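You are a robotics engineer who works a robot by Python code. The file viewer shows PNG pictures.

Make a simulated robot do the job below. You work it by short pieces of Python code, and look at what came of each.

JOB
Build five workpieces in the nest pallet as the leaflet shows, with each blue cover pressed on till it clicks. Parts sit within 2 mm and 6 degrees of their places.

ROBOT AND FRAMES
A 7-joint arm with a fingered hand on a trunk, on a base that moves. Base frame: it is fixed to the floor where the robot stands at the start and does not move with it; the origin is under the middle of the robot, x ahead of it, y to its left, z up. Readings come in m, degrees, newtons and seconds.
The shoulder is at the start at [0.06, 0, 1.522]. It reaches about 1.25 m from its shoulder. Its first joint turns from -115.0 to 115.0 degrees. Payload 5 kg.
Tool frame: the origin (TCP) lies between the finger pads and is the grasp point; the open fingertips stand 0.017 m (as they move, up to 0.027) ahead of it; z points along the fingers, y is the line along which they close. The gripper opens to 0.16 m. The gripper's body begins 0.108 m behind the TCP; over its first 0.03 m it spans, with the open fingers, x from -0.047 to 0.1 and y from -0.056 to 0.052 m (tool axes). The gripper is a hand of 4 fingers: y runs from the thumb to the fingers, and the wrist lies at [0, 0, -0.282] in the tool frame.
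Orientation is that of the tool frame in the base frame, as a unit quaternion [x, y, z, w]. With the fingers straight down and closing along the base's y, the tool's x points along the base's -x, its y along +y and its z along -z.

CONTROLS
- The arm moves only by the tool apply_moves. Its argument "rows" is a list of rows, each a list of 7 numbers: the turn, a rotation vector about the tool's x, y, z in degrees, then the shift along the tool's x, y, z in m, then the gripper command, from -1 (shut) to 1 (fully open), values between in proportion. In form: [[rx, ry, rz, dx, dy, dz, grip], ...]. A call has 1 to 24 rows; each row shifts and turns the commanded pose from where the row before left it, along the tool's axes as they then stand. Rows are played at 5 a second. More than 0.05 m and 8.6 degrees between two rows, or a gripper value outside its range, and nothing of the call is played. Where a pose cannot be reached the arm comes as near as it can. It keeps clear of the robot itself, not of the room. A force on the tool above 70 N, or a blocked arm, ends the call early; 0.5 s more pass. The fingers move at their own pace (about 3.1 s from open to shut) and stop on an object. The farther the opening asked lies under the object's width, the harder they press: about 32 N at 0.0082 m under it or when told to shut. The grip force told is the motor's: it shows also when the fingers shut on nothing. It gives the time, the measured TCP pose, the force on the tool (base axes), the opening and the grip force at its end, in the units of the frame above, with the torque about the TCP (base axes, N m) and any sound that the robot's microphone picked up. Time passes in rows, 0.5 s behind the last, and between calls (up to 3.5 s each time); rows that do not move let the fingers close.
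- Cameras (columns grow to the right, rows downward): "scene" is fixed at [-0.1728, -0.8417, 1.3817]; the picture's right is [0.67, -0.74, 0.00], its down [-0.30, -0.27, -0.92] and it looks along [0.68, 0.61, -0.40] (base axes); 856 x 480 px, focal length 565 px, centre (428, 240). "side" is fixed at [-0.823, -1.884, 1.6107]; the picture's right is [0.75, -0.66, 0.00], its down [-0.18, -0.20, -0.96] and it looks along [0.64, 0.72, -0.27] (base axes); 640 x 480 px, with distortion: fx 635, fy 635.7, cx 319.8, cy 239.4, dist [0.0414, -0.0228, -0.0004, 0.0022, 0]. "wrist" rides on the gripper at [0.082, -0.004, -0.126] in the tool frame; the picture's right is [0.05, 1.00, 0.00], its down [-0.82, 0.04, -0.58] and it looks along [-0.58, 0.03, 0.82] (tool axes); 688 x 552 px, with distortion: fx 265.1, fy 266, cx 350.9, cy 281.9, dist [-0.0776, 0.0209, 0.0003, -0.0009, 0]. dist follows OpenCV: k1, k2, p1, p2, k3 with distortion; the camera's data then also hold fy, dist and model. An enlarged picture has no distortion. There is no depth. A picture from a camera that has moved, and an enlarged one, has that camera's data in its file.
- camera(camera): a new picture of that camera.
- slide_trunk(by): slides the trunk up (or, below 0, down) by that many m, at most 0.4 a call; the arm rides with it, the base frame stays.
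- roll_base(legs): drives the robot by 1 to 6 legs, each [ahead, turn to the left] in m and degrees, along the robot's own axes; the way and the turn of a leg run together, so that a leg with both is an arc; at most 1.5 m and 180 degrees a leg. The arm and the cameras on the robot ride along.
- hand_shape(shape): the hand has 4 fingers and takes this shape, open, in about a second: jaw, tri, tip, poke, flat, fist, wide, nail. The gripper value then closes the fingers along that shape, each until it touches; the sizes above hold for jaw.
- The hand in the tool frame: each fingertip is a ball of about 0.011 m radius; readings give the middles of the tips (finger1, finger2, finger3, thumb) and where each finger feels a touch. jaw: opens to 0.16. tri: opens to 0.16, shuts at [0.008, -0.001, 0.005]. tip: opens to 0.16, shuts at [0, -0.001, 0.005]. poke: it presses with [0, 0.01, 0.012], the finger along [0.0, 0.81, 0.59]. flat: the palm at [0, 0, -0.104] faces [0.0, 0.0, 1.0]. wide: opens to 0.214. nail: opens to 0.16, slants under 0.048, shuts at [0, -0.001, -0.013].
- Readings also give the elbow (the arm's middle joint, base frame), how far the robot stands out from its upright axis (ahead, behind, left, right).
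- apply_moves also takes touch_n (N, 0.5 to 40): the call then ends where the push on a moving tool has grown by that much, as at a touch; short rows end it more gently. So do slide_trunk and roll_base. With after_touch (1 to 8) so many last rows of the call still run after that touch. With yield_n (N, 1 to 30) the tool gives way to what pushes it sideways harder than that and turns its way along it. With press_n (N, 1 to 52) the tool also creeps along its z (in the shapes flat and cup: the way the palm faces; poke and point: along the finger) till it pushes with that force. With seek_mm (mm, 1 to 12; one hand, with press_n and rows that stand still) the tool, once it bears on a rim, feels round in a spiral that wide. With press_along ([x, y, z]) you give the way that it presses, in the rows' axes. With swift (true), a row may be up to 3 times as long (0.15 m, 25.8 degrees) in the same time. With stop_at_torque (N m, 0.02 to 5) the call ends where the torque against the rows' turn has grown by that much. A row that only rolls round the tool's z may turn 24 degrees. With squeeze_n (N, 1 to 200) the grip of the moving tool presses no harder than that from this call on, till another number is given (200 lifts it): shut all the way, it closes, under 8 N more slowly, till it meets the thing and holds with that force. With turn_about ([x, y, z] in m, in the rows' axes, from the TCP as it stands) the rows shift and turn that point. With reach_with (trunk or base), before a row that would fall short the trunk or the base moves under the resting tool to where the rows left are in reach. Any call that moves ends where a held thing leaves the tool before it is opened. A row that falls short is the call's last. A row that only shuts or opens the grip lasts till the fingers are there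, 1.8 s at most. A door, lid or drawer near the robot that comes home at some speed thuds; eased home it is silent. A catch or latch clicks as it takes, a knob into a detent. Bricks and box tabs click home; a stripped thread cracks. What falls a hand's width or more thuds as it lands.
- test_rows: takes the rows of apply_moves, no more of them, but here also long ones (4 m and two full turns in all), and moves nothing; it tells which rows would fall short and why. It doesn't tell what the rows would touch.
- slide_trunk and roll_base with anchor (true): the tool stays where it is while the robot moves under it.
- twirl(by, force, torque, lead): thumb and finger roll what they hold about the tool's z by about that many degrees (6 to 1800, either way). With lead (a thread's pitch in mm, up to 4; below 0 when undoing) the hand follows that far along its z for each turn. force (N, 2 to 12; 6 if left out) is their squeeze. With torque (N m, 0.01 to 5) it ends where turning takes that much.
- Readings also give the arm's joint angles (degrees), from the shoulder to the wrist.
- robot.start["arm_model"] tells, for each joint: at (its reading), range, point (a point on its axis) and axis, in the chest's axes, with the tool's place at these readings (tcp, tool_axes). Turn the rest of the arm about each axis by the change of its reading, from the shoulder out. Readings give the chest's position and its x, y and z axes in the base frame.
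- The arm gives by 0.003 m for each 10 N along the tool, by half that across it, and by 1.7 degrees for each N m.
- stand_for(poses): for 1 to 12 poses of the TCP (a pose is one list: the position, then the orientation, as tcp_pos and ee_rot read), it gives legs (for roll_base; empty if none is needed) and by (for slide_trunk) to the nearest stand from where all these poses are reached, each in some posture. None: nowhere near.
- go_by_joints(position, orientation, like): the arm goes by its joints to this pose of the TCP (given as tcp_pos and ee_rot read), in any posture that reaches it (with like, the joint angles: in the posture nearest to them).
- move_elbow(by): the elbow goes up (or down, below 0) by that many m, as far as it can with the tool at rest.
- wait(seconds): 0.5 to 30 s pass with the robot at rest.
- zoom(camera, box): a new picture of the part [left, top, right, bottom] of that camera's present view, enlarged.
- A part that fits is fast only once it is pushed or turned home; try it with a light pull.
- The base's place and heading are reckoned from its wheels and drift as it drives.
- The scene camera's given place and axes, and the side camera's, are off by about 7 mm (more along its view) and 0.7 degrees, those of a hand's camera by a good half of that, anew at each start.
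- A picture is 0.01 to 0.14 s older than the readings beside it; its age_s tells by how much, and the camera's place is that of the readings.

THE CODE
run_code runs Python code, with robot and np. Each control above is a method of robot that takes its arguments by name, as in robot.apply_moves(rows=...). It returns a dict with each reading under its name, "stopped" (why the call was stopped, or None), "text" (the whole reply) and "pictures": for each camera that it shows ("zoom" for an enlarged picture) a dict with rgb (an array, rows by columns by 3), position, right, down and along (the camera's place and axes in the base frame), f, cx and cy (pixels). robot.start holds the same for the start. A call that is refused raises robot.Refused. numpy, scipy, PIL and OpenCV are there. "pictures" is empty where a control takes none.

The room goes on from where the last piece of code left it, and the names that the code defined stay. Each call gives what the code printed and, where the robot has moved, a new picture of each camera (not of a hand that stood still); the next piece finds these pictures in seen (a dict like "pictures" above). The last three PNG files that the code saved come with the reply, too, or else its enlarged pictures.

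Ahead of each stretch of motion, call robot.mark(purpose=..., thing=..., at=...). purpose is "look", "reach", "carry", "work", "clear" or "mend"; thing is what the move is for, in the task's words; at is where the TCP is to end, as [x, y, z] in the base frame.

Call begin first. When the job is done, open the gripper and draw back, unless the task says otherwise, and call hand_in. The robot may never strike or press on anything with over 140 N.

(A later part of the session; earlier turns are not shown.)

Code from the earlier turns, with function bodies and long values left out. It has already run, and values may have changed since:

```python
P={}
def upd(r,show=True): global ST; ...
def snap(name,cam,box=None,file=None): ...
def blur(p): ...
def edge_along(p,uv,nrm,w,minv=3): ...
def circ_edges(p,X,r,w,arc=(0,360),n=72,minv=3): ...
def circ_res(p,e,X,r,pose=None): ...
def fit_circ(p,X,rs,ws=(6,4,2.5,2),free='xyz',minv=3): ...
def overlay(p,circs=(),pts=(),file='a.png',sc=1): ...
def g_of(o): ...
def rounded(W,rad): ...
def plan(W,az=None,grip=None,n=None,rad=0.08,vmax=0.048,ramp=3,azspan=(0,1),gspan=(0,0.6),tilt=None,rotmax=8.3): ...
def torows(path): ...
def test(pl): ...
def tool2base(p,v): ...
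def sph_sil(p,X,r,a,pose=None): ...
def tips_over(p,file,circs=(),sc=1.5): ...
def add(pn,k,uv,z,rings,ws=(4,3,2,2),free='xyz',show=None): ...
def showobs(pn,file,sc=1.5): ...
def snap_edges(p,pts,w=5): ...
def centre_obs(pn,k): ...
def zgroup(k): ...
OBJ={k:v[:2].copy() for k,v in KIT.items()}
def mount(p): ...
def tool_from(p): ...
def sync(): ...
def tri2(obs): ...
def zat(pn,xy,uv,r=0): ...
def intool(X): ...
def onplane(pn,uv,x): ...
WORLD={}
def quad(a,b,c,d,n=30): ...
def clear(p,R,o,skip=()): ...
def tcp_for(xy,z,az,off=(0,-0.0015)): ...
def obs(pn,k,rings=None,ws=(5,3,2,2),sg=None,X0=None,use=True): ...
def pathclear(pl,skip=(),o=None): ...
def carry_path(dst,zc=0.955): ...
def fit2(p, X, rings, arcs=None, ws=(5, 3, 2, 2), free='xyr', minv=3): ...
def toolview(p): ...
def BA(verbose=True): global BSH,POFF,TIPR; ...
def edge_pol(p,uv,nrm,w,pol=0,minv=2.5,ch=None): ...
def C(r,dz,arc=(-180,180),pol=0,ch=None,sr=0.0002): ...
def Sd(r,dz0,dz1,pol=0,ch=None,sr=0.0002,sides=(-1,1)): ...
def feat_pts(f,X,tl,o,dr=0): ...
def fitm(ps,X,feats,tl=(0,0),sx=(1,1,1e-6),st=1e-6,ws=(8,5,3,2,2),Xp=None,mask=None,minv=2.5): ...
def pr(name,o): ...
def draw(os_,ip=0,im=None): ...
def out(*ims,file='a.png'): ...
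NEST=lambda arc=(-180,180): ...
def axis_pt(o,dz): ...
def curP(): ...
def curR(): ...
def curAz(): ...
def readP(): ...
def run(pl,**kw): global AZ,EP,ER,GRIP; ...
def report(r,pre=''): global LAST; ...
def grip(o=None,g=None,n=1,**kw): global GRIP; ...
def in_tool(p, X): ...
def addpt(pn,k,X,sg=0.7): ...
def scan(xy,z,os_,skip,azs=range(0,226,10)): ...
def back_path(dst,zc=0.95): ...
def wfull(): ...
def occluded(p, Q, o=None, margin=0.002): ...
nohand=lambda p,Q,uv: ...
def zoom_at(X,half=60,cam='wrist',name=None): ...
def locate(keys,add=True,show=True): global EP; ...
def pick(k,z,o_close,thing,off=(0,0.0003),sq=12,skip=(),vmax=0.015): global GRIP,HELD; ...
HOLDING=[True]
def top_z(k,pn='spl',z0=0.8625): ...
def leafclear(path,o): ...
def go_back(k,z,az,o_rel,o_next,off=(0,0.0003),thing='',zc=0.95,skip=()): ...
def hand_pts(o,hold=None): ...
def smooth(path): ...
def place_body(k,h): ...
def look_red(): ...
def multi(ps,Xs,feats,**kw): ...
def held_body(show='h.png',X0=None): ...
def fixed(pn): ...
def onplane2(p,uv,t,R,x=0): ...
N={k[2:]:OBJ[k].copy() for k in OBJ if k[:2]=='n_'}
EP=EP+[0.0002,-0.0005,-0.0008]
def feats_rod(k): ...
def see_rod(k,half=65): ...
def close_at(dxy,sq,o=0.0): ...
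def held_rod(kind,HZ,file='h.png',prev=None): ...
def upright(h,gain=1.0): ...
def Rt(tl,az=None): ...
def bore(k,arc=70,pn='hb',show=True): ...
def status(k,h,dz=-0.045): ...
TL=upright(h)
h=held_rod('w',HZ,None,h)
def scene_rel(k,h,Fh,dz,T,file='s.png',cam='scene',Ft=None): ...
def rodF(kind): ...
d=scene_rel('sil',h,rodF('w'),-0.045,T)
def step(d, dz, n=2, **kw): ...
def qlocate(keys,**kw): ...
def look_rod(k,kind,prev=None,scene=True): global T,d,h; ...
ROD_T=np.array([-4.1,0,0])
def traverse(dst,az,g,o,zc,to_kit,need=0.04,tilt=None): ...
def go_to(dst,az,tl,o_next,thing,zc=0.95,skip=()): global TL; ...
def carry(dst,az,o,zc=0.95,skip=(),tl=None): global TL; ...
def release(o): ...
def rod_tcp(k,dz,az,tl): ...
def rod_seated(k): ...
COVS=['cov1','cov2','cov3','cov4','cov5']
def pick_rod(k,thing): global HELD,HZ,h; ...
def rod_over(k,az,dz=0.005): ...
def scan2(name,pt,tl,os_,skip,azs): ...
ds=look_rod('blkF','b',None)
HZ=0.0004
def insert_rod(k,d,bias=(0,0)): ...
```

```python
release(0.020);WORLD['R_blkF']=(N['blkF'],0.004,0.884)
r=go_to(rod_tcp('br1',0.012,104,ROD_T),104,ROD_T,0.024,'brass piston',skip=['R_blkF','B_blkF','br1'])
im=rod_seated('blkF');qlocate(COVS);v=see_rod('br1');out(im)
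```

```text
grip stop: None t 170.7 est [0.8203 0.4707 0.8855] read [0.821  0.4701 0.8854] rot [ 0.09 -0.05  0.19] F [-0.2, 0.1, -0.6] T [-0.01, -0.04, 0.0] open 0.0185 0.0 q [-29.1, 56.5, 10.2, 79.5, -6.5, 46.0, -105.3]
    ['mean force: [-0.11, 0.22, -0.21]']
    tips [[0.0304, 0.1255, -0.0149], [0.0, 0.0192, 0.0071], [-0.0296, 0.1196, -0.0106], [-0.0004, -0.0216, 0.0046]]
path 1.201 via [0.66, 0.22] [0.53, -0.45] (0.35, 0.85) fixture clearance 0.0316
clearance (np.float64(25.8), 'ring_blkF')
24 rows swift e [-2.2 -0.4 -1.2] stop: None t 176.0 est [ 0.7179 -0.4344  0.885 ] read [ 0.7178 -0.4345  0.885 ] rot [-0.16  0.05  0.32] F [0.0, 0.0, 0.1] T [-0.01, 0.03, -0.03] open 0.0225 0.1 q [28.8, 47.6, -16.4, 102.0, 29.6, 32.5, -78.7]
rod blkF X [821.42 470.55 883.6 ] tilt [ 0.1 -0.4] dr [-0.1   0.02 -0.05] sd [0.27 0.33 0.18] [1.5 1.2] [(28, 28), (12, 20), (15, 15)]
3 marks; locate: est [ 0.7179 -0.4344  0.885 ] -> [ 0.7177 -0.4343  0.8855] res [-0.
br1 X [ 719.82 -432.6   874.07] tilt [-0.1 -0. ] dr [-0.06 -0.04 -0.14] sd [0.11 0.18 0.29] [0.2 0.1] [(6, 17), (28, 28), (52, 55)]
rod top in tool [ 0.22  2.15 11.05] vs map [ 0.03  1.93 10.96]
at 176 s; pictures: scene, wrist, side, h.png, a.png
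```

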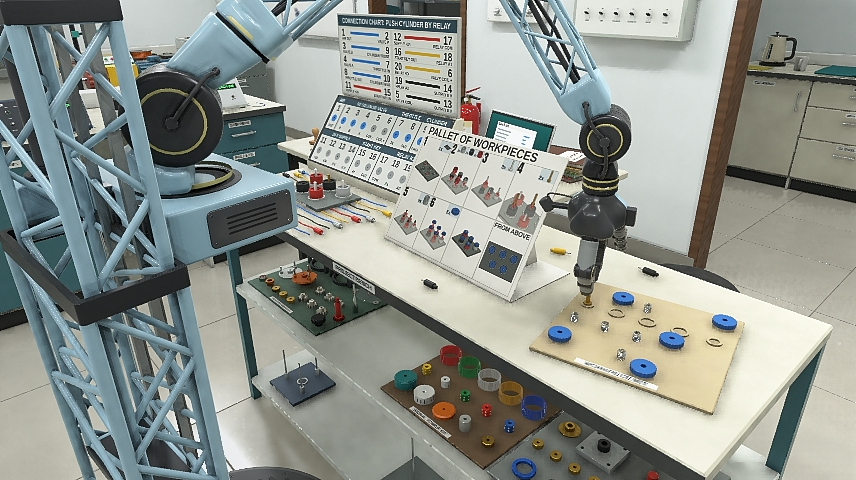

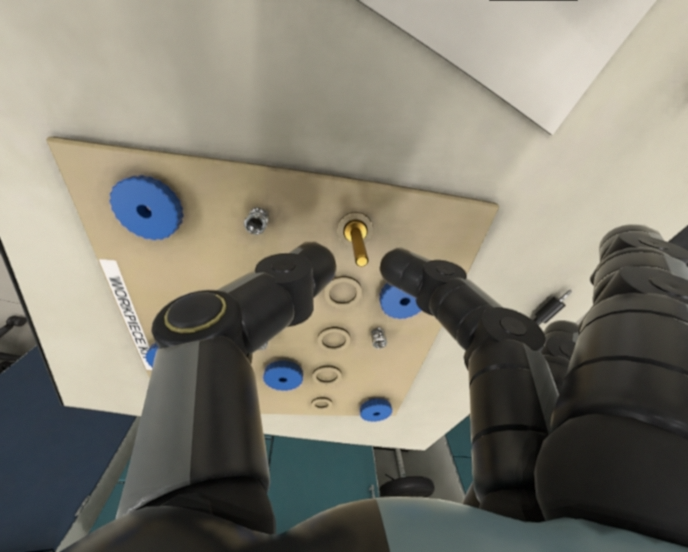

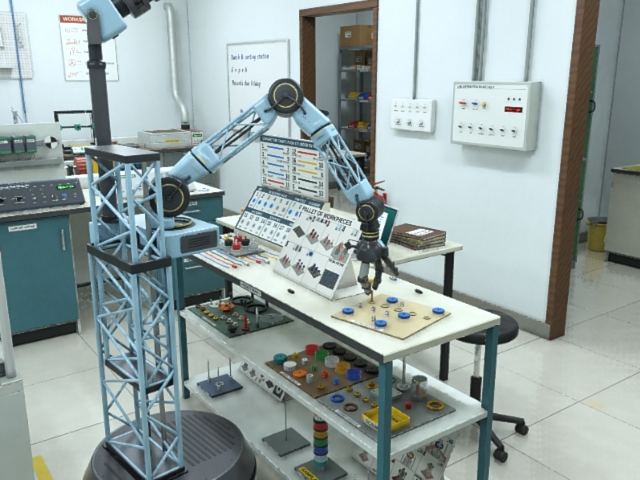

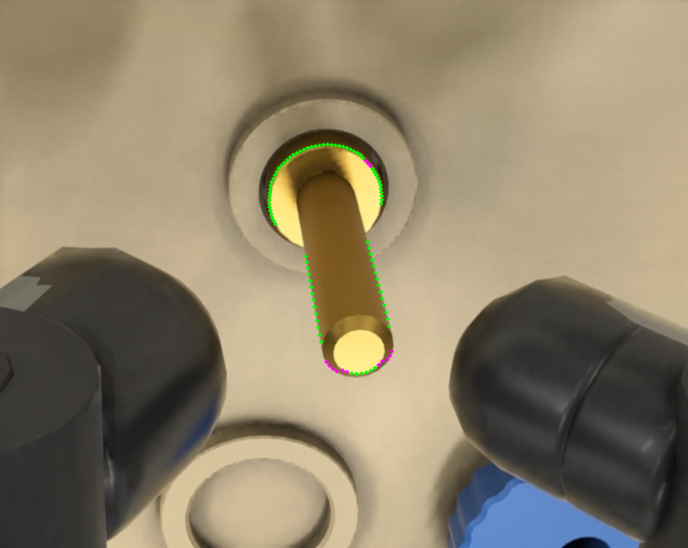

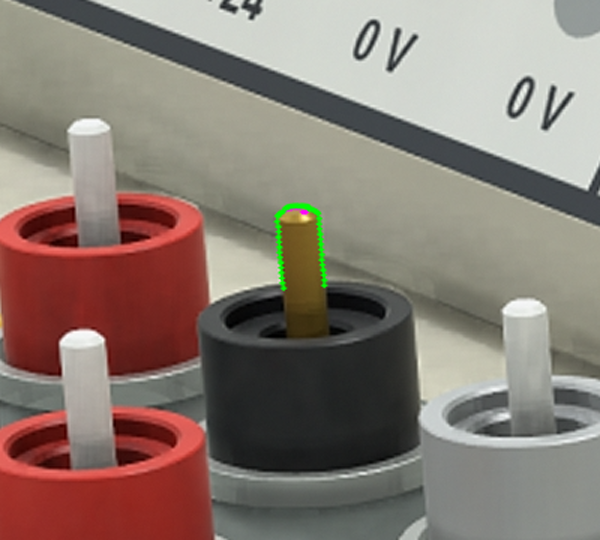

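```python
for k in ['sp1','sp5']: zoom_at(np.r_[OBJ[k],0.837],55,name='v104_'+k);P['v104_'+k]['EP']=EP.copy()
PINCH=np.array([0.0005,0.0,0.005])
pick_rod('br1','brass piston')
```

```text
3 rows e [-0.6 -0.3 -0.7] stop: None t 176.9 est [ 0.7201 -0.4342  0.8741] read [ 0.7196 -0.4344  0.8735] rot [-0.03  0.08  0.24] F [0.2, -1.1, 0.0] T [0.01, -0.03, 0.01] open 0.0181 0.0 q [29.1, 48.7, -15.8, 101.5, 29.8, 31.8, -78.8]
3 marks; locate: est [ 0.7201 -0.4342  0.8741] -> [ 0.7202 -0.4341  0.874 ] res [-0.
br1 X [ 719.35 -433.07  874.17] tilt [-0.1  0. ] dr [ 0.05 -0.03 -0.12] sd [0.1  0.19 0.29] [0.2 0.1] [(8, 17), (28, 28), (50, 55)]
rod top in tool [ 0.79  0.69 -0.65] vs map [ 0.43  0.32 -0.72]
off [0.2942 0.2949]
1 rows e [-0.7 -0.1 -0.3] stop: None t 178.4 est [ 0.7202 -0.4341  0.8739] read [ 0.7196 -0.4342  0.8736] rot [-0.06  0.06  0.22] F [-0.3, 0.6, 0.3] T [0.01, 0.0, -0.01] open 0.0031 4.5 q [29.1, 48.7, -15.8, 101.5, 29.8, 31.8, -78.8]
    ['mean force: [-0.2, -0.09, 0.13]', 'touch: [-, [0.0002, 0.0032, 0.0064], -, [-0.0004, -0.0043, 0.0052]]']
    tips [[0.0308, 0.1139, -0.0064], [-0.0005, 0.0123, 0.0057], [-0.0297, 0.1133, -0.0065], [0.0001, -0.0148, 0.0031]]
3 marks; locate: est [ 0.7202 -0.4341  0.8739] -> [ 0.7203 -0.4338  0.8741] res [-0.
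HZ 0.0006039499134781472
held X [ 0.12 -0.17  0.59] tilt [ 4.2 -0.3] dr [-0.01 -0.03 -0.07 -0.07] sd [0.31 0.12 0.3 ] [0.2 0.4] [(10, 10), (25, 28), (56, 57), (17, 25)]
   foot in tool [ 0.38 -3.15 44.29]
at 178 s; pictures: scene, wrist, side, h.png
```

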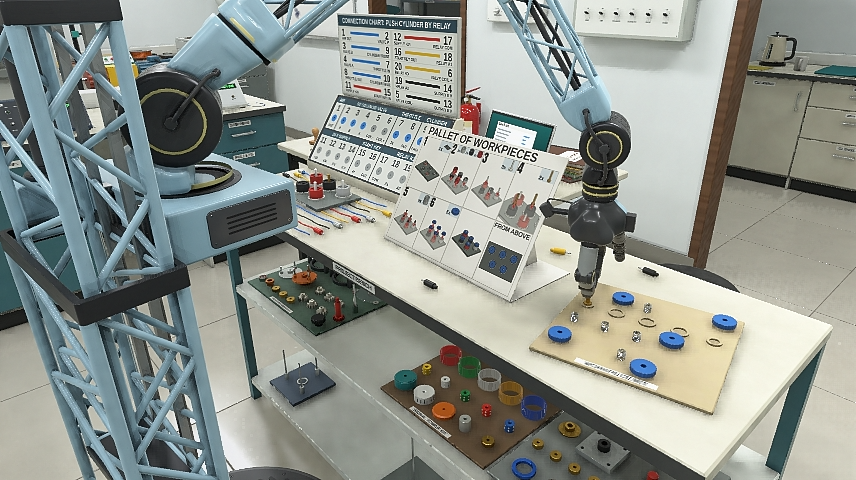

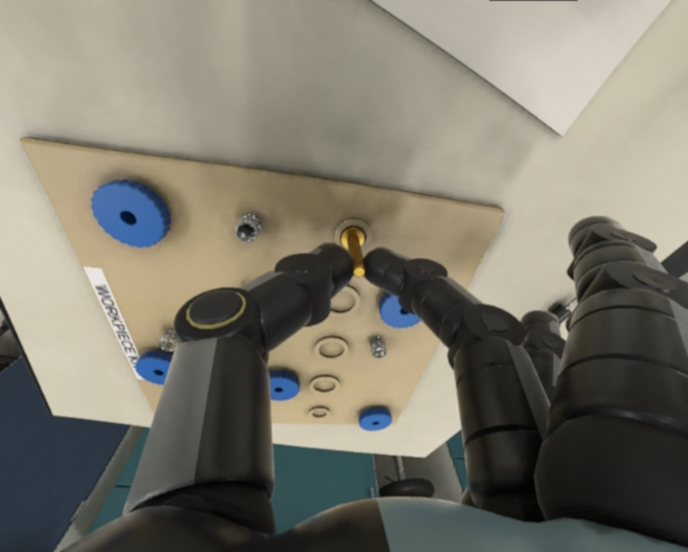

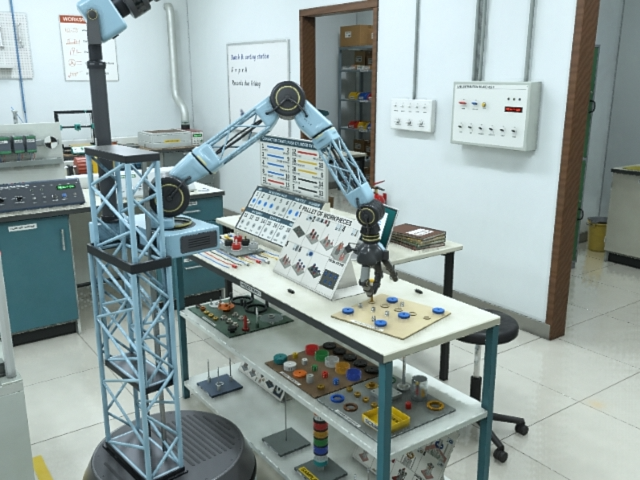

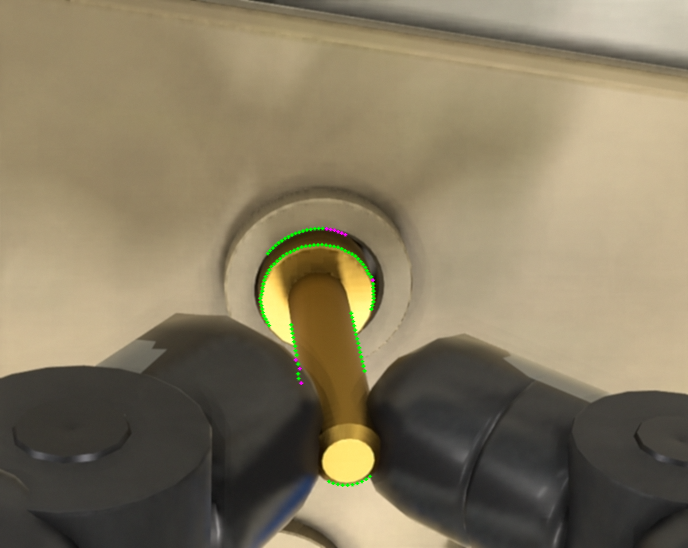

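```python
HZ=0.0003
r=carry(rod_over('blkN',205,0.004),205,0.008,zc=0.962)
ds=look_rod('blkN','b',h)
```

```text
path 1.219 via [0.53, -0.45] [0.66, 0.13] (0.18, 0.82) fixture clearance 0.0332
clearance (np.float64(25.9), 'B_blkN')
24 rows swift e [ 3.2  0.6 -1.4] stop: None t 183.7 est [0.7617 0.5177 0.9107] read [0.7618 0.5177 0.9106] rot [ 0.03 -0.09 -0.22] F [0.9, -0.1, -0.6] T [-0.01, 0.01, -0.01] open 0.0031 4.7 q [-38.8, 51.6, 3.0, 85.5, 2.2, 41.8, -76.0]
    ['touch: [-, [-0.0003, 0.0035, 0.0058], -, [-0.0003, -0.0041, 0.0048]]']
    tips [[0.0299, 0.1012, 0.0027], [-0.0005, 0.0123, 0.0057], [-0.0301, 0.1003, 0.0022], [0.0001, -0.0148, 0.0031]]
held X [-0.31 -0.27  0.31] tilt [5.1 0.1] dr [-0.05 -0.04 -0.11  0.23] sd [0.32 0.13 0.3 ] [0.2 0.4] [(8, 10), (24, 28), (48, 57), (25, 25)]
   foot in tool [-0.41 -3.7  44.52]
8 marks; locate: est [0.7617 0.5177 0.9107] -> [0.7614 0.5185 0.9117] res [ 0.81  0.
bore blkN X [758.21 516.72 863.6 ] tilt [ 0. -0.] dr [ 0.02  0.38 -0.18] sd [0.06 0.05 0.  ] [0. 0.] [(47, 50), (27, 35), (27, 27)]
foot-target mm [3.88 1.48 3.46] in tool [-4.15 -0.05 -3.48] lean deg [-0.5  0.8]
scene: target [(27, 42), (30, 30), (27, 28)] [ 0.3 -0.2 -0.1] held [(27, 28), (24, 24), (28, 28), (0, 30), (23, 30)] -> foot-target [3.9  1.47 3.47] px res [-0.1  0. ]
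at 184 s; pictures: scene, wrist, side, h.png, s.png
```

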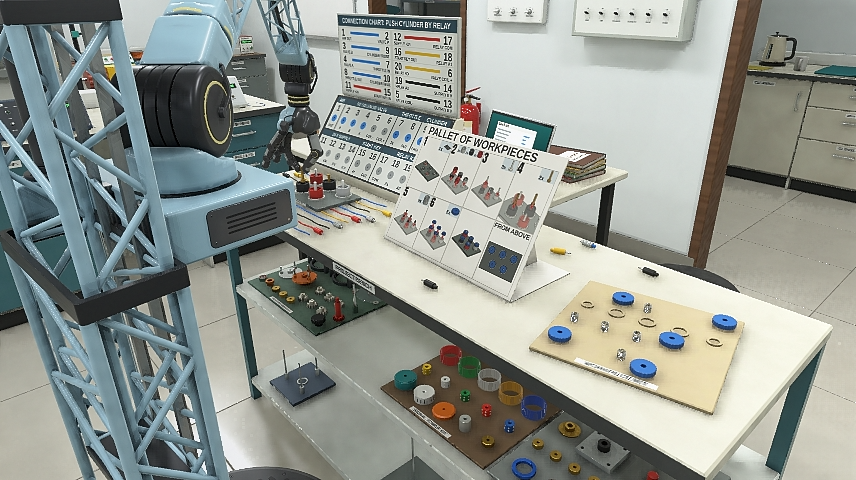

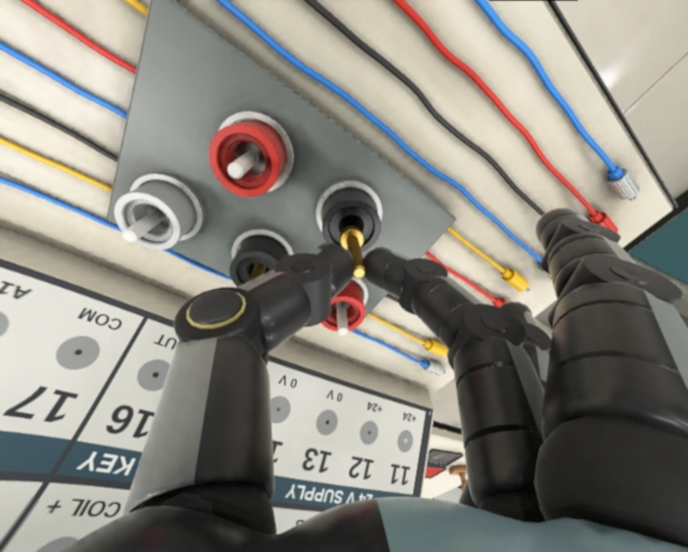

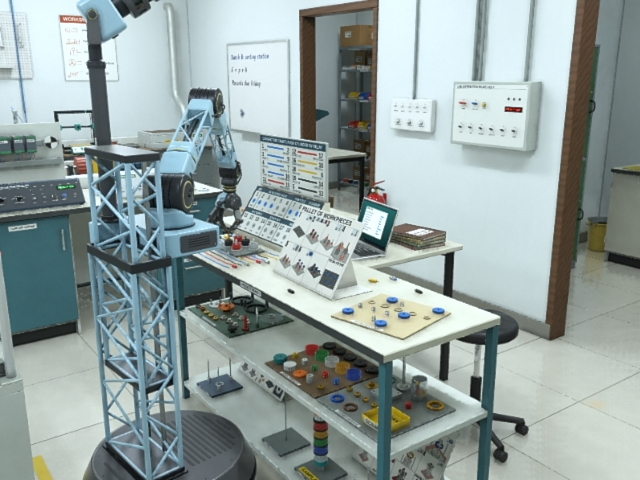

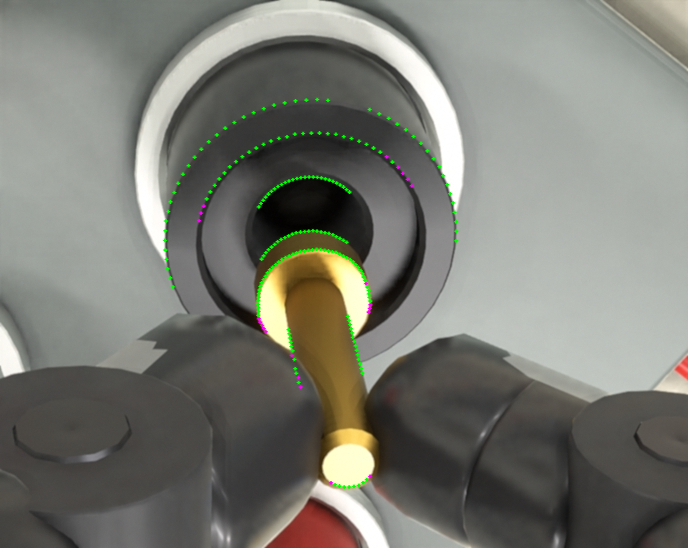

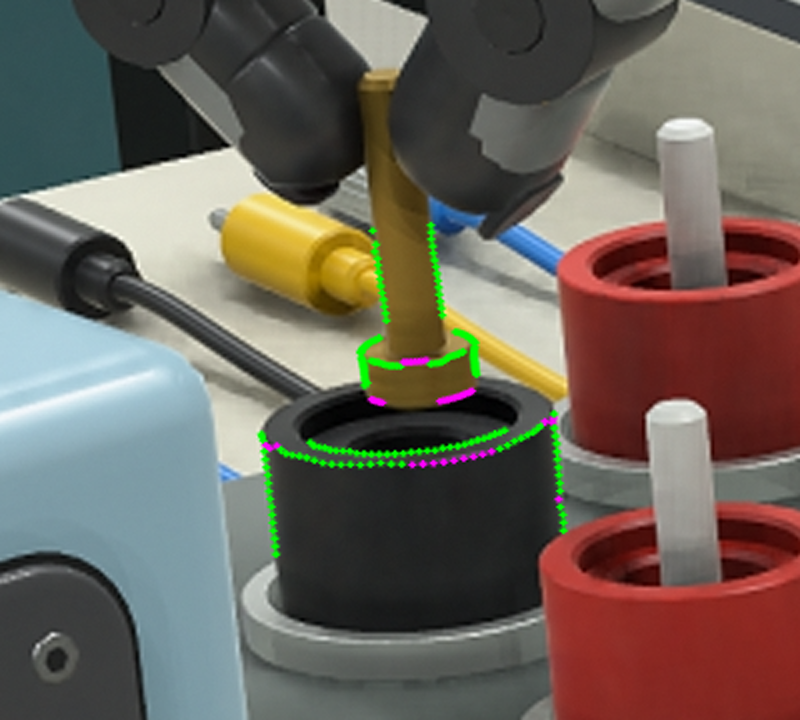

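```python
r=step(ds,-0.0017,n=3)
look_rod('blkN','b',h,False)
```

```text
3 rows e [-0.6 -1.9 -0.2] stop: None t 184.8 est [0.7575 0.5168 0.9065] read [0.7569 0.5151 0.9064] rot [-0.   -0.25 -0.23] F [-0.5, 0.4, -0.7] T [-0.01, 0.02, 0.01] open 0.0031 4.3 q [-38.9, 51.4, 3.1, 86.6, 2.2, 40.7, -76.0]
    ['touch: [-, [0.0004, 0.0027, 0.0056], -, [-0.0001, -0.0041, 0.0048]]']
held X [-0.3  -0.41  0.3 ] tilt [5.3 0.1] dr [-0.06 -0.03 -0.09  0.23] sd [0.32 0.14 0.3 ] [0.2 0.4] [(8, 10), (24, 28), (56, 57), (25, 25)]
   foot in tool [-0.39 -3.71 44.51]
7 marks; locate: est [0.7575 0.5168 0.9065] -> [0.7567 0.5163 0.9075] res [ 0.45  0.
bore blkN X [758.3  516.87 863.6 ] tilt [0. 0.] dr [ 0.02  0.35 -0.16] sd [0.07 0.05 0.  ] [0. 0.] [(39, 50), (27, 35), (25, 27)]
foot-target mm [-0.88 -0.81 -0.75] in tool [ 1.13 -0.41  0.72] lean deg [-0.6  1. ]
at 185 s; pictures: scene, wrist, side, h.png
```

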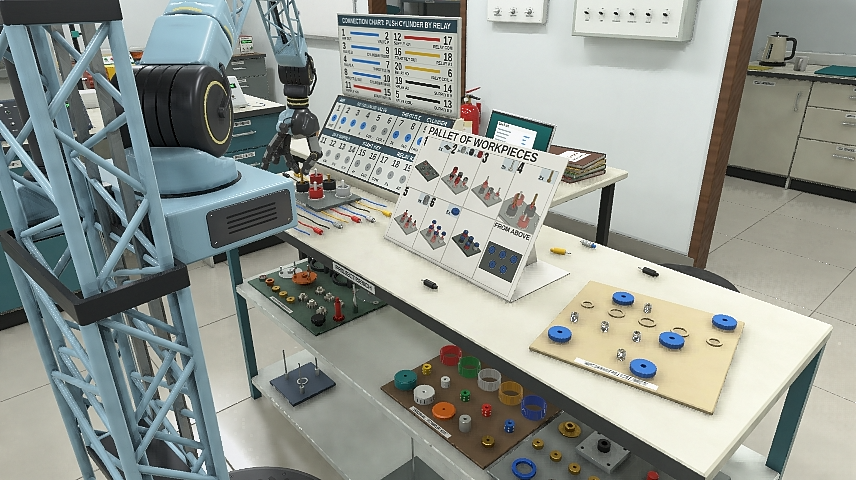

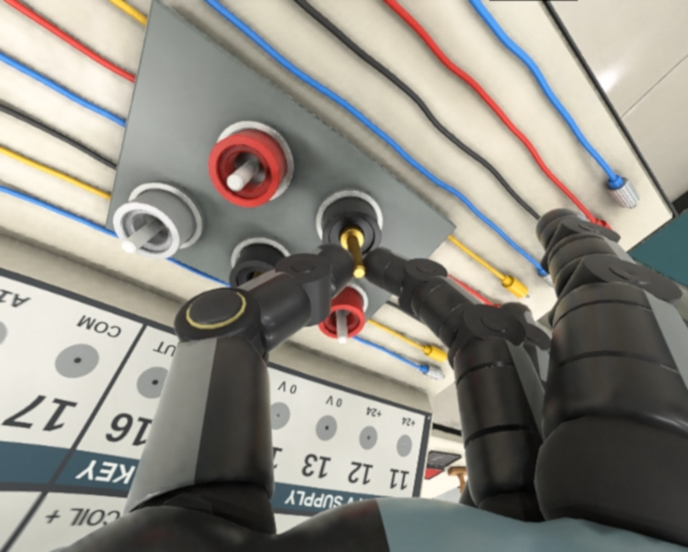

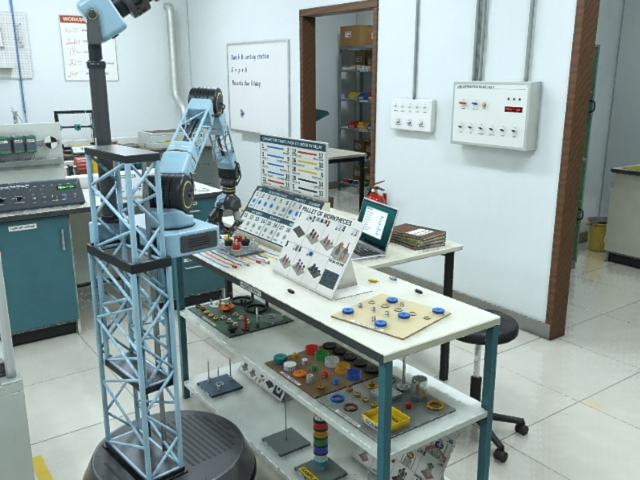

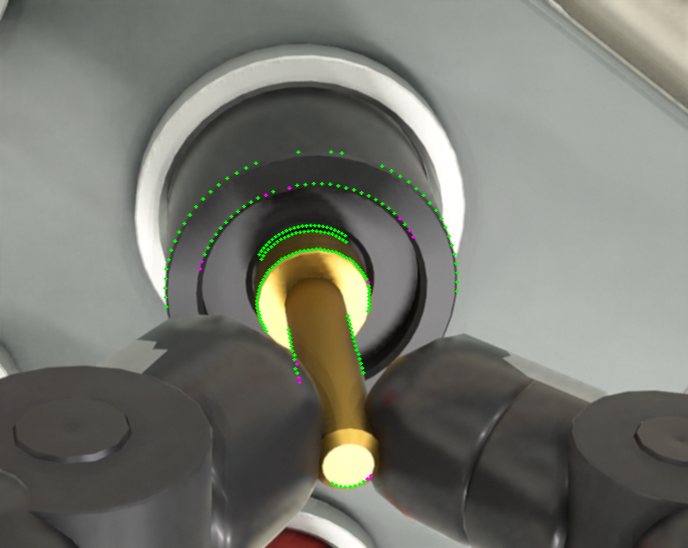

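```python
import inspect
robot.mark(purpose='carry',thing='brass piston',at=[0.7574,0.517,0.8855])
insert_rod('blkN',d*0.8)
```

```text
8 rows e [ 0.4 -0.7 -0.6] stop: None t 186.7 est [0.7574 0.5168 0.8854] read [0.7578 0.5162 0.8849] rot [ 0.04 -0.25 -0.12] F [0.2, 0.6, 0.4] T [0.01, 0.02, -0.01] open 0.0031 5.3 q [-38.7, 53.2, 3.3, 86.1, 1.9, 39.4, -75.9]
    ['touch: [-, [0.0004, 0.0027, 0.0063], -, [0.0002, -0.0043, 0.0048]]']
at 187 s; pictures: scene, wrist, side, a.png
```

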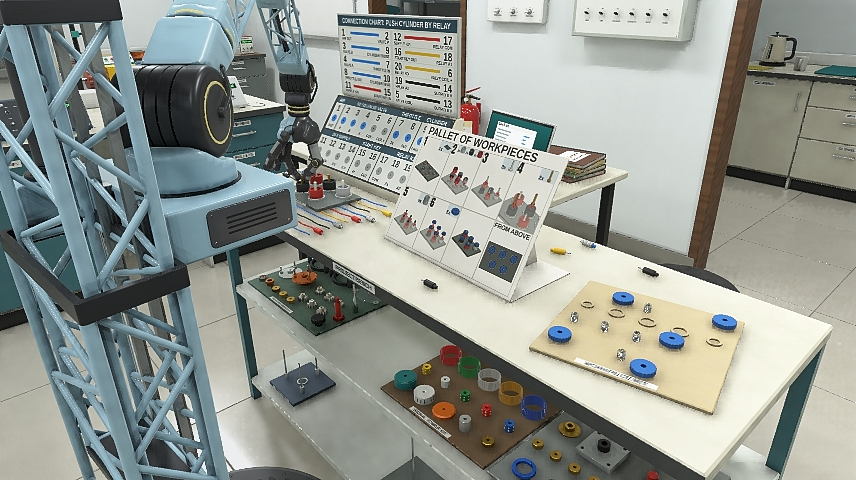

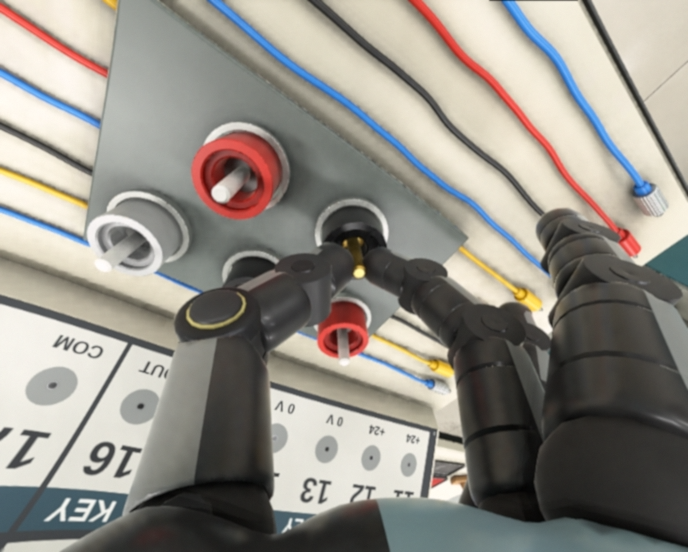

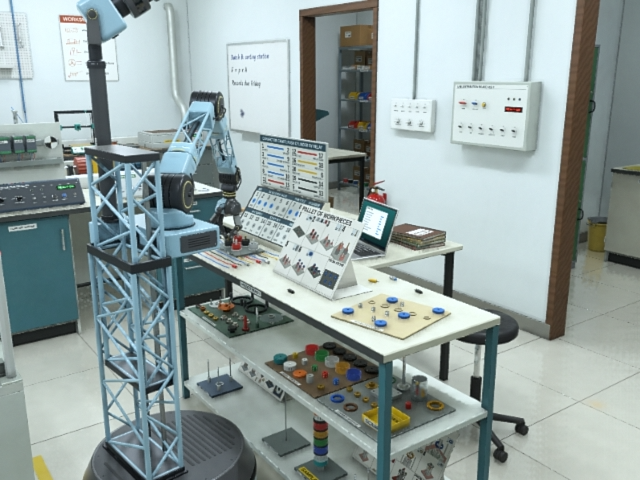

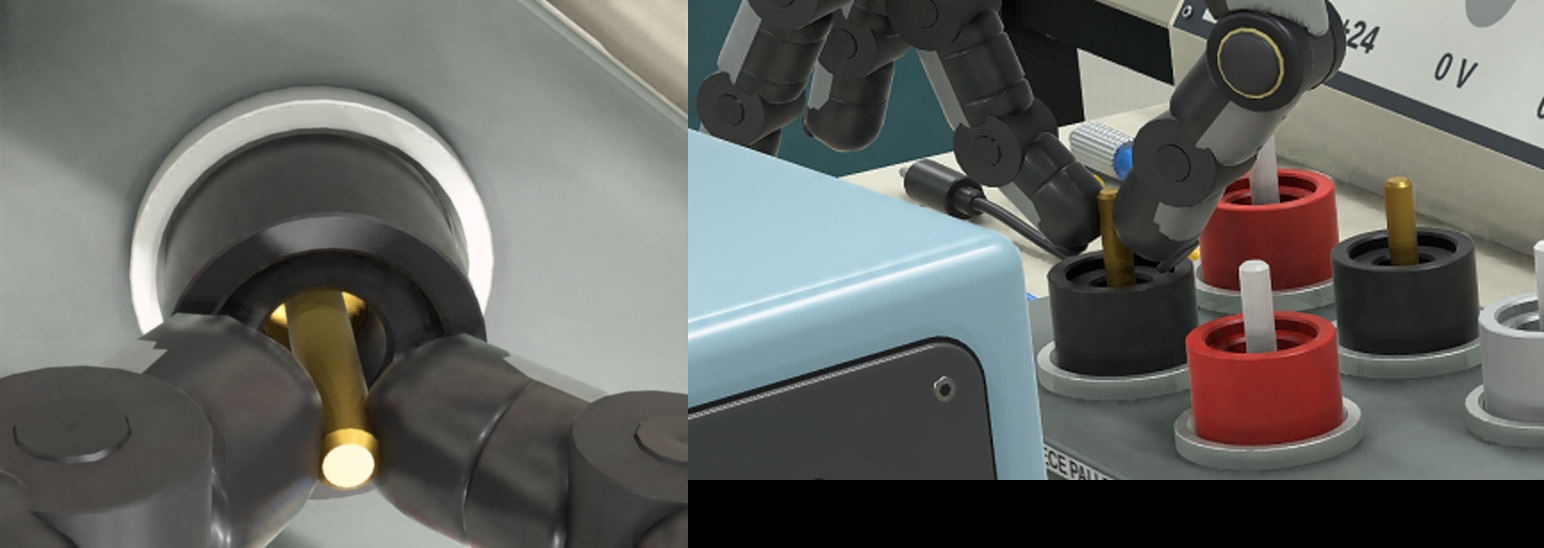

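```python
release(0.020); WORLD['R_blkN']=(N['blkN'],0.004,0.884)
im=rod_seated('blkN')
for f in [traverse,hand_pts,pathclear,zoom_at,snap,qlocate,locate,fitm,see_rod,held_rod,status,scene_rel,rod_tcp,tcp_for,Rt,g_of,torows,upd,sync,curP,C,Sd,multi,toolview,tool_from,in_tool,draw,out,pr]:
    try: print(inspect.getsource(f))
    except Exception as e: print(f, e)
a=zoom_at(np.r_[OBJ['sp3'],0.836],24,'scene');b=zoom_at(np.r_[OBJ['sp4'],0.836],24,'scene')
out(im,P[a]['rgb'])
```

```text
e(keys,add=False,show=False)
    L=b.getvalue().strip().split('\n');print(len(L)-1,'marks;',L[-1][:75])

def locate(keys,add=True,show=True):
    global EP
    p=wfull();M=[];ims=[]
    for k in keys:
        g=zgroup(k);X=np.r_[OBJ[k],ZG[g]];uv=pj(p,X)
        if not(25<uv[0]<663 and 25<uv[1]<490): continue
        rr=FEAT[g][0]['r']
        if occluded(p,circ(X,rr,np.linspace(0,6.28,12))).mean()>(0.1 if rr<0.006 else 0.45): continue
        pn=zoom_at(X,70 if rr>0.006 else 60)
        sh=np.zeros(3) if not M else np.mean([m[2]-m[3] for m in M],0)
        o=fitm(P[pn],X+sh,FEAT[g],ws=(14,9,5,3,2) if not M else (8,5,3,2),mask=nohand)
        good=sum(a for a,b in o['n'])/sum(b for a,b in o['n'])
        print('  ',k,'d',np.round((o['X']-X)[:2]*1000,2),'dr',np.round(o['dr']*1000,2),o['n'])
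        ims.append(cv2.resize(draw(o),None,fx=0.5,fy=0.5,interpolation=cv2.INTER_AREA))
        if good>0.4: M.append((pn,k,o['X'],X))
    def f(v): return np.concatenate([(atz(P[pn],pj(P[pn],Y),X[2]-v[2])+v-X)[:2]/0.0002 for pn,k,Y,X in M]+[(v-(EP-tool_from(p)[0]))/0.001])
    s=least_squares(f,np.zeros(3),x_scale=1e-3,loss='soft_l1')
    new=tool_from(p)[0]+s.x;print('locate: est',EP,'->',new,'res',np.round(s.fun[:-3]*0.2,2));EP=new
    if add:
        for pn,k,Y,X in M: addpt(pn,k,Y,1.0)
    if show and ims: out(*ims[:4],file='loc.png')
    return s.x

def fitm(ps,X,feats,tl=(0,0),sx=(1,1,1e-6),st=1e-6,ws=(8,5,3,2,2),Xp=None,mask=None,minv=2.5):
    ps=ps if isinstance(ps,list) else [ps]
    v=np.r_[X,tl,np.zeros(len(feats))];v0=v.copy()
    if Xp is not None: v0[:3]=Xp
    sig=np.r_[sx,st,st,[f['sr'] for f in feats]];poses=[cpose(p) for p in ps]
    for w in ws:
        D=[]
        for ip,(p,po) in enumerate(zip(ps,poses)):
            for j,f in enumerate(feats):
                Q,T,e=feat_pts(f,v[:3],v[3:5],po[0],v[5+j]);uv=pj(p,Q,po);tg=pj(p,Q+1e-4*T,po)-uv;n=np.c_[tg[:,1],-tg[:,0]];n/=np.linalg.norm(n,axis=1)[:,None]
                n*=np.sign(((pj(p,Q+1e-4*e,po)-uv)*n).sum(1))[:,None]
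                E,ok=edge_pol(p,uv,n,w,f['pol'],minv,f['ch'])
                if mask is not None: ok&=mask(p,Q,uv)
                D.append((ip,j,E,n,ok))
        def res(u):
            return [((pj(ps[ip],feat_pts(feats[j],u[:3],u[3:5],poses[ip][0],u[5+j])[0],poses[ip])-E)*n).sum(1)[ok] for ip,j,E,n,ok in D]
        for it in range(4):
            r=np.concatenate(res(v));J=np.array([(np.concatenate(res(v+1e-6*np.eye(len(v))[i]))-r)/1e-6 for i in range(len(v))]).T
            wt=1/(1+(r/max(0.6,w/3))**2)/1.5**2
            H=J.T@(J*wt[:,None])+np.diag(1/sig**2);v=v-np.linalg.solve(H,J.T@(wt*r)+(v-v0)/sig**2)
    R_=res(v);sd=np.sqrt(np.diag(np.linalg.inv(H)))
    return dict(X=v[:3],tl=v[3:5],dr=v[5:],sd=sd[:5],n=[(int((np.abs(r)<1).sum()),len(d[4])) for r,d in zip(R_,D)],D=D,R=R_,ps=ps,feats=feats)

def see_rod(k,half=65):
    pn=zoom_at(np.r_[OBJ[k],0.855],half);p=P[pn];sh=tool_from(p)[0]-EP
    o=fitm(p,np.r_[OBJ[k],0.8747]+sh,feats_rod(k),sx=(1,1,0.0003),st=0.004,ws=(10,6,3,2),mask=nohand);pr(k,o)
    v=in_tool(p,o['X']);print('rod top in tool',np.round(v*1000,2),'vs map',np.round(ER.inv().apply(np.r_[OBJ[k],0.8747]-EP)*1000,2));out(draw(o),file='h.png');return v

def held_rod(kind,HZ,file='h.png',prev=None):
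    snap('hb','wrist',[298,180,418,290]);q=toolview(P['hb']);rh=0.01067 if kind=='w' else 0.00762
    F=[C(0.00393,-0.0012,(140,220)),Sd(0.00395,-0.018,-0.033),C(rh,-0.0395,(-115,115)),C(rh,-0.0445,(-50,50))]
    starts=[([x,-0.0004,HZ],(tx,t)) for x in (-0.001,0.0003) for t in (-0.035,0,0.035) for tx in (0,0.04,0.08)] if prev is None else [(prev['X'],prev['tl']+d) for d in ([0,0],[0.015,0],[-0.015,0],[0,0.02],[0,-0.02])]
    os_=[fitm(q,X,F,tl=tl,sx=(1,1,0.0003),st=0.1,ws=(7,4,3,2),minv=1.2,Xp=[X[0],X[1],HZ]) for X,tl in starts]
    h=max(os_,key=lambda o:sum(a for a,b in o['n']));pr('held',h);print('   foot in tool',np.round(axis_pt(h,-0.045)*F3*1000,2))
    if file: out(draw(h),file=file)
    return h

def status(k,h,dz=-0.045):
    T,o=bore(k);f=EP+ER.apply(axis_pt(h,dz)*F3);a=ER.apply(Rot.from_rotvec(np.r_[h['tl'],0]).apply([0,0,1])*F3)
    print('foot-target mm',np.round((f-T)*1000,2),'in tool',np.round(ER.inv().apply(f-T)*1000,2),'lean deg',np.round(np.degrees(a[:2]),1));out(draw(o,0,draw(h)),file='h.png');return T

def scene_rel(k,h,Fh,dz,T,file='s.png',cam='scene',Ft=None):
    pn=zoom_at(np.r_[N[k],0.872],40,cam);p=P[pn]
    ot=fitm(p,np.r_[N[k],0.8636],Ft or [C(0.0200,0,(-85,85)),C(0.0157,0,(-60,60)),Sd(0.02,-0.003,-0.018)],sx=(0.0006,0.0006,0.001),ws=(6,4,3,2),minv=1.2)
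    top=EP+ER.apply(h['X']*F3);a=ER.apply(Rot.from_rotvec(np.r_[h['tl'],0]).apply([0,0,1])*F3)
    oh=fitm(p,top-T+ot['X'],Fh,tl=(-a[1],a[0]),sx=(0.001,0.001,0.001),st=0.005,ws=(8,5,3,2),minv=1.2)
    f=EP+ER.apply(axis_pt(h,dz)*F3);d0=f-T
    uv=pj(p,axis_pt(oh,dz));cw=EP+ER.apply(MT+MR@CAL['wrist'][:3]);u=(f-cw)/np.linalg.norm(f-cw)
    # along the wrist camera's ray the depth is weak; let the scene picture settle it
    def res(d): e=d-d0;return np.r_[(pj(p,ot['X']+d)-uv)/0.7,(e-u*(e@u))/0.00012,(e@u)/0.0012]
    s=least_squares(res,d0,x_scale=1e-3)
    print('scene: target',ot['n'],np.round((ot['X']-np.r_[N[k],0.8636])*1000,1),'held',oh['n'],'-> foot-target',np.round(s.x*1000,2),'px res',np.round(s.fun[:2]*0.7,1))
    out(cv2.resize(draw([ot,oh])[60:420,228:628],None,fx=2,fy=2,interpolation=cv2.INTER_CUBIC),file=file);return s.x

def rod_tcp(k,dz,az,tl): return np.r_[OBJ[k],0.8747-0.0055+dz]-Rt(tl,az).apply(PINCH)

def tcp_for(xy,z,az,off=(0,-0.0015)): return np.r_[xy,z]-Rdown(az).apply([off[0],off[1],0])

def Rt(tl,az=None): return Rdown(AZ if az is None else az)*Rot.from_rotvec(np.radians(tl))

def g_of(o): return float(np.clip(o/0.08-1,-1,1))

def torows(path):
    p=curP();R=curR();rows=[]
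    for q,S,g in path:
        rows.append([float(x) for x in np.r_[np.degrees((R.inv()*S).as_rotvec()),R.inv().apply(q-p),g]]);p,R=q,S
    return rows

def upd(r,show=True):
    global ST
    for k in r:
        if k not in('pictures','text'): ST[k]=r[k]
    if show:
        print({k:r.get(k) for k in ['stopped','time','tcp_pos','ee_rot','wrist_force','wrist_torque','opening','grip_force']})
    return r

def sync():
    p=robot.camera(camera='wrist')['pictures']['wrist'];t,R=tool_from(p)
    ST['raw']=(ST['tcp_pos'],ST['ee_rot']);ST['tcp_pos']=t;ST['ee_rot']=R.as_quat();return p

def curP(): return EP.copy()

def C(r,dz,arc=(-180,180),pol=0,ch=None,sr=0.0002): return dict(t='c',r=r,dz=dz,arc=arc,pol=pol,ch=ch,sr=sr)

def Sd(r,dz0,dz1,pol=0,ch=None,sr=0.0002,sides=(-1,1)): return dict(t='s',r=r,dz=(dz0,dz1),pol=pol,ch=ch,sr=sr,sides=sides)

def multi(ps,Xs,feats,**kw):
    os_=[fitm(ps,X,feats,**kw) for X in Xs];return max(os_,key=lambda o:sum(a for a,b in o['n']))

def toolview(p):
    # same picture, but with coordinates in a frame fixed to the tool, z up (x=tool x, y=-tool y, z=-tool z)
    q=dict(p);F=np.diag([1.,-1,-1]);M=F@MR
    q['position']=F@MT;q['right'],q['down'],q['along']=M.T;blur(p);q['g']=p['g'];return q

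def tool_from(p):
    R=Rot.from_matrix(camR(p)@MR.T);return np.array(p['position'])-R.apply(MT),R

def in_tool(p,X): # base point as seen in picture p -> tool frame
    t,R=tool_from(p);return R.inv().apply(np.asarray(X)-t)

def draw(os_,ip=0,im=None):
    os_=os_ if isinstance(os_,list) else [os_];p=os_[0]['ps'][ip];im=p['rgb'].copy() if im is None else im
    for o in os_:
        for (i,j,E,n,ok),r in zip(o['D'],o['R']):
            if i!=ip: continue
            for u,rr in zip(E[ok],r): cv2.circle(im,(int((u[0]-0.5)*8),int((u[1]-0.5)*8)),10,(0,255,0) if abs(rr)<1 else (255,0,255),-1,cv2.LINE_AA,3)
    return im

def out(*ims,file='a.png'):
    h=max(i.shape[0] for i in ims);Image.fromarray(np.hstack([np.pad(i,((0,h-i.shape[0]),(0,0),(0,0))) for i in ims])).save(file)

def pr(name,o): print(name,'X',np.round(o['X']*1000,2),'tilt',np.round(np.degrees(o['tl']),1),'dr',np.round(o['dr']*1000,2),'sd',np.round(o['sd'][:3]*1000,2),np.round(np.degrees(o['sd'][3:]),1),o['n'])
at 188 s; pictures: scene, wrist, side, a.png
```

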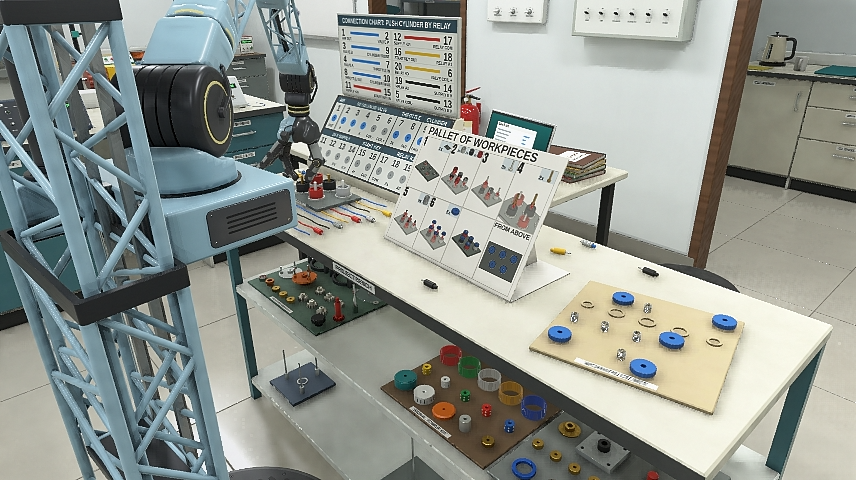

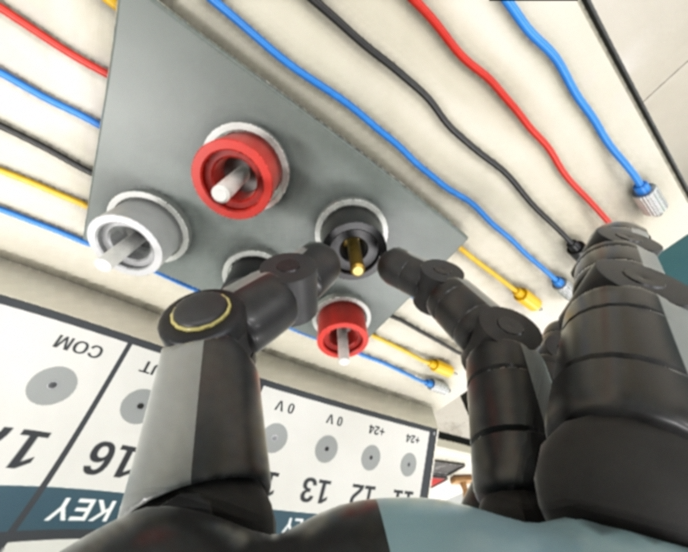

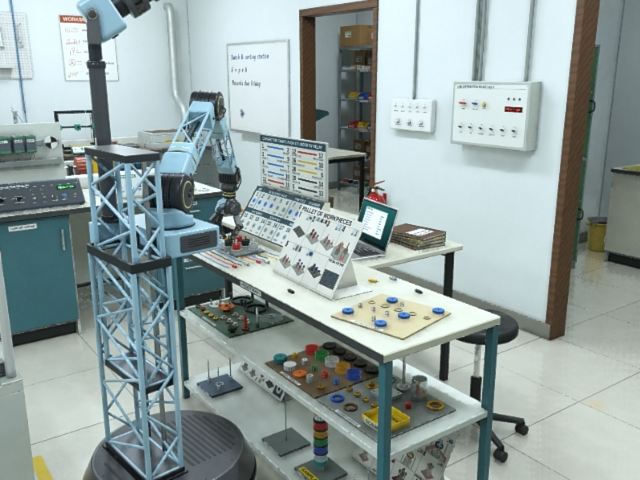

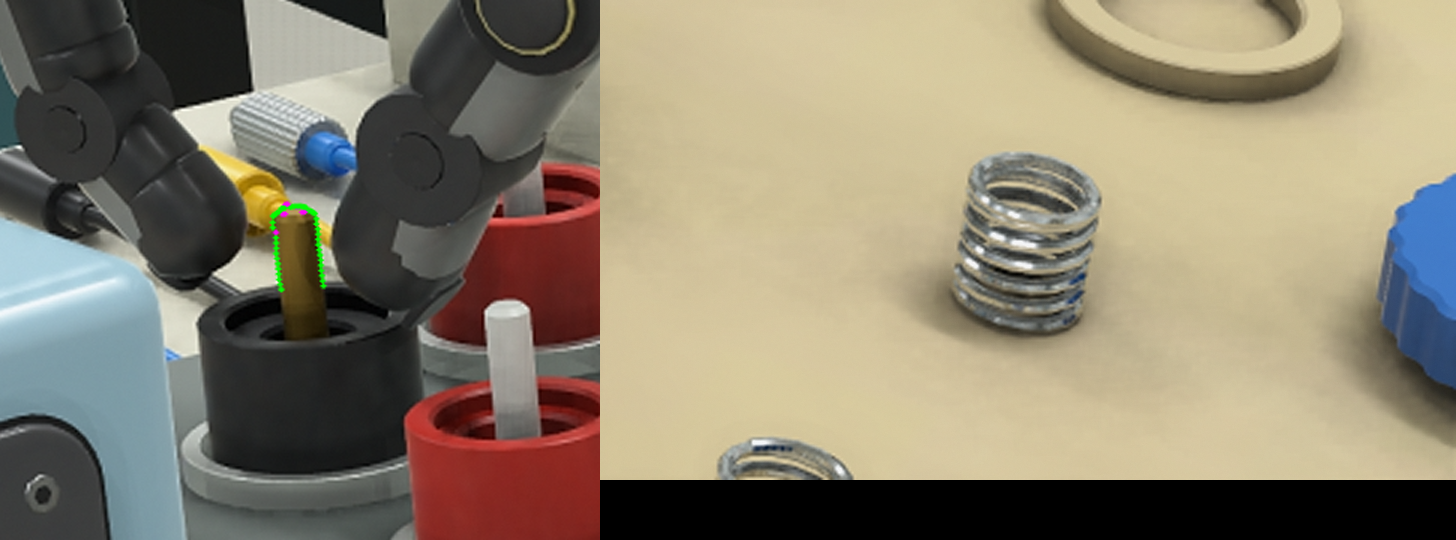

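```python
for k in ['br1','w1','w2','w3','br2']: WORLD['hold_'+k]=(OBJ[k],0.015,0.8335)
SP_T=[-3.6,0,0]
HOLDING[0]=True
for k in ['sp1','sp2','sp3','sp4','sp5']:
    scan2(k,np.r_[OBJ[k],0.8425],SP_T,(0.009,0.022),[k],range(-120,220,15))
print()
for k in N:
    scan2(k,np.r_[N[k],0.8785],SP_T,(0.009,0.02),['B_'+k,'R_'+k,'ring_'+k],range(0,300,10))
HOLDING[0]=False
print(np.round(hand_pts(0.009)[:40]*1000,1))
```

```text
sp1 -120:11 -105:2 -90:4 -75:4 -60:2 -45:10 -30:18 -15:-2 0:6 15:2 30:0 45:3 60:-5 75:4 90:-5 105:8 120:14 135:19 150:12 165:10 180:8 195:8 210:13
sp2 -120:0 -105:-3 -90:0 -75:6 -60:-1 -45:-2 -30:-1 -15:-5 0:-5 15:0 30:-5 45:-2 60:-3 75:-4 90:-5 105:-1 120:-5 135:7 150:4 165:5 180:7 195:7 210:-2
sp3 -120:1 -105:11 -90:-2 -75:-5 -60:1 -45:-5 -30:-2 -15:11 0:6 15:3 30:1 45:3 60:6 75:3 90:-5 105:0 120:-7 135:1 150:4 165:-2 180:3 195:0 210:0
sp4 -120:10 -105:14 -90:10 -75:5 -60:0 -45:-4 -30:-7 -15:-8 0:-7 15:-4 30:0 45:-5 60:-2 75:-5 90:-4 105:3 120:-2 135:-7 150:-11 165:-11 180:-9 195:-5 210:-5
sp5 -120:-3 -105:3 -90:-5 -75:-2 -60:-7 -45:1 -30:-5 -15:-5 0:-6 15:-3 30:0 45:4 60:7 75:2 90:-1 105:-5 120:-4 135:-1 150:0 165:-2 180:-3 195:-1 210:1

redF 0:12 10:7 20:10 30:16 40:21 50:14 60:10 70:9 80:11 90:12 100:11 110:12 120:15 130:22 140:28 150:26 160:24 170:23 180:23 190:25 200:27 210:30 220:33 230:36 240:31 250:20 260:13 270:5 280:6 290:13
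blkF 0:12 10:6 20:10 30:16 40:23 50:16 60:12 70:11 80:13 90:14 100:12 110:13 120:17 130:21 140:14 150:7 160:7 170:13 180:12 190:7 200:10 210:6 220:5 230:12 240:11 250:5 260:8 270:6 280:6 290:13
sil 0:24 10:25 20:27 30:28 40:25 50:18 60:14 70:13 80:15 90:15 100:14 110:15 120:19 130:21 140:14 150:7 160:7 170:13 180:11 190:6 200:10 210:6 220:5 230:12 240:11 250:5 260:8 270:15 280:24 290:36
blkN 0:11 10:7 20:10 30:6 40:5 50:12 60:11 70:5 80:8 90:5 100:6 110:13 120:10 130:5 140:9 150:16 160:24 170:23 180:23 190:25 200:27 210:28 220:26 230:24 240:25 250:27 260:29 270:27 280:26 290:24
redN 0:23 10:22 20:14 30:6 40:5 50:12 60:11 70:5 80:8 90:6 100:6 110:13 120:9 130:5 140:9 150:7 160:7 170:13 180:12 190:7 200:10 210:16 220:25 230:24 240:25 250:27 260:29 270:27 280:26 290:24
[[   0.    37.  -105.    11.5]
 [   0.    39.1  -93.2   11.5]
 [   0.    41.2  -81.4   11.5]
 [   0.    43.3  -69.6   11.5]
 [   0.    45.4  -57.8   11.5]
 [   0.    47.5  -46.    11.5]
 [   0.    47.5  -46.    11.5]
 [   0.    43.9  -39.4   11.5]
 [   0.    40.3  -32.8   11.5]
 [   0.    36.7  -26.2   11.5]
 [   0.    33.1  -19.6   11.5]
 [   0.    29.5  -13.    11.5]
 [   0.    29.5  -13.    11.5]
 [   0.    26.6   -9.2   11.5]
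 [   0.    23.7   -5.4   11.5]
 [   0.    20.8   -1.6   11.5]
 [   0.    17.9    2.2   11.5]
 [   0.    15.     6.    11.5]
 [   0.    15.     6.     3. ]
 [   0.    14.7    8.4    3. ]
 [   0.    14.4   10.8    3. ]
 [   0.    14.1   13.2    3. ]
 [   0.    13.8   15.6    3. ]
 [   0.    13.5   18.     3. ]
 [   0.   -17.     5.     3. ]
 [   0.   -18.5    7.6    3. ]
 [   0.   -20.    10.2    3. ]
 [   0.   -21.5   12.8    3. ]
 [   0.   -23.    15.4    3. ]
 [   0.   -24.5   18.     3. ]
 [   0.   -40.  -100.    16. ]
 [   0.   -44.3  -91.2   16. ]
 [   0.   -48.5  -82.4   16. ]
 [   0.   -52.8  -73.6   16. ]
 [   0.   -57.1  -64.8   16. ]
 [   0.   -61.4  -56.    16. ]
 [   0.   -61.4  -56.    16. ]
 [   0.   -54.4  -48.4   16. ]
 [   0.   -47.4  -40.8   16. ]
 [   0.   -40.4  -33.2   16. ]]
at 188 s; pictures: none, as the robot has not moved
```

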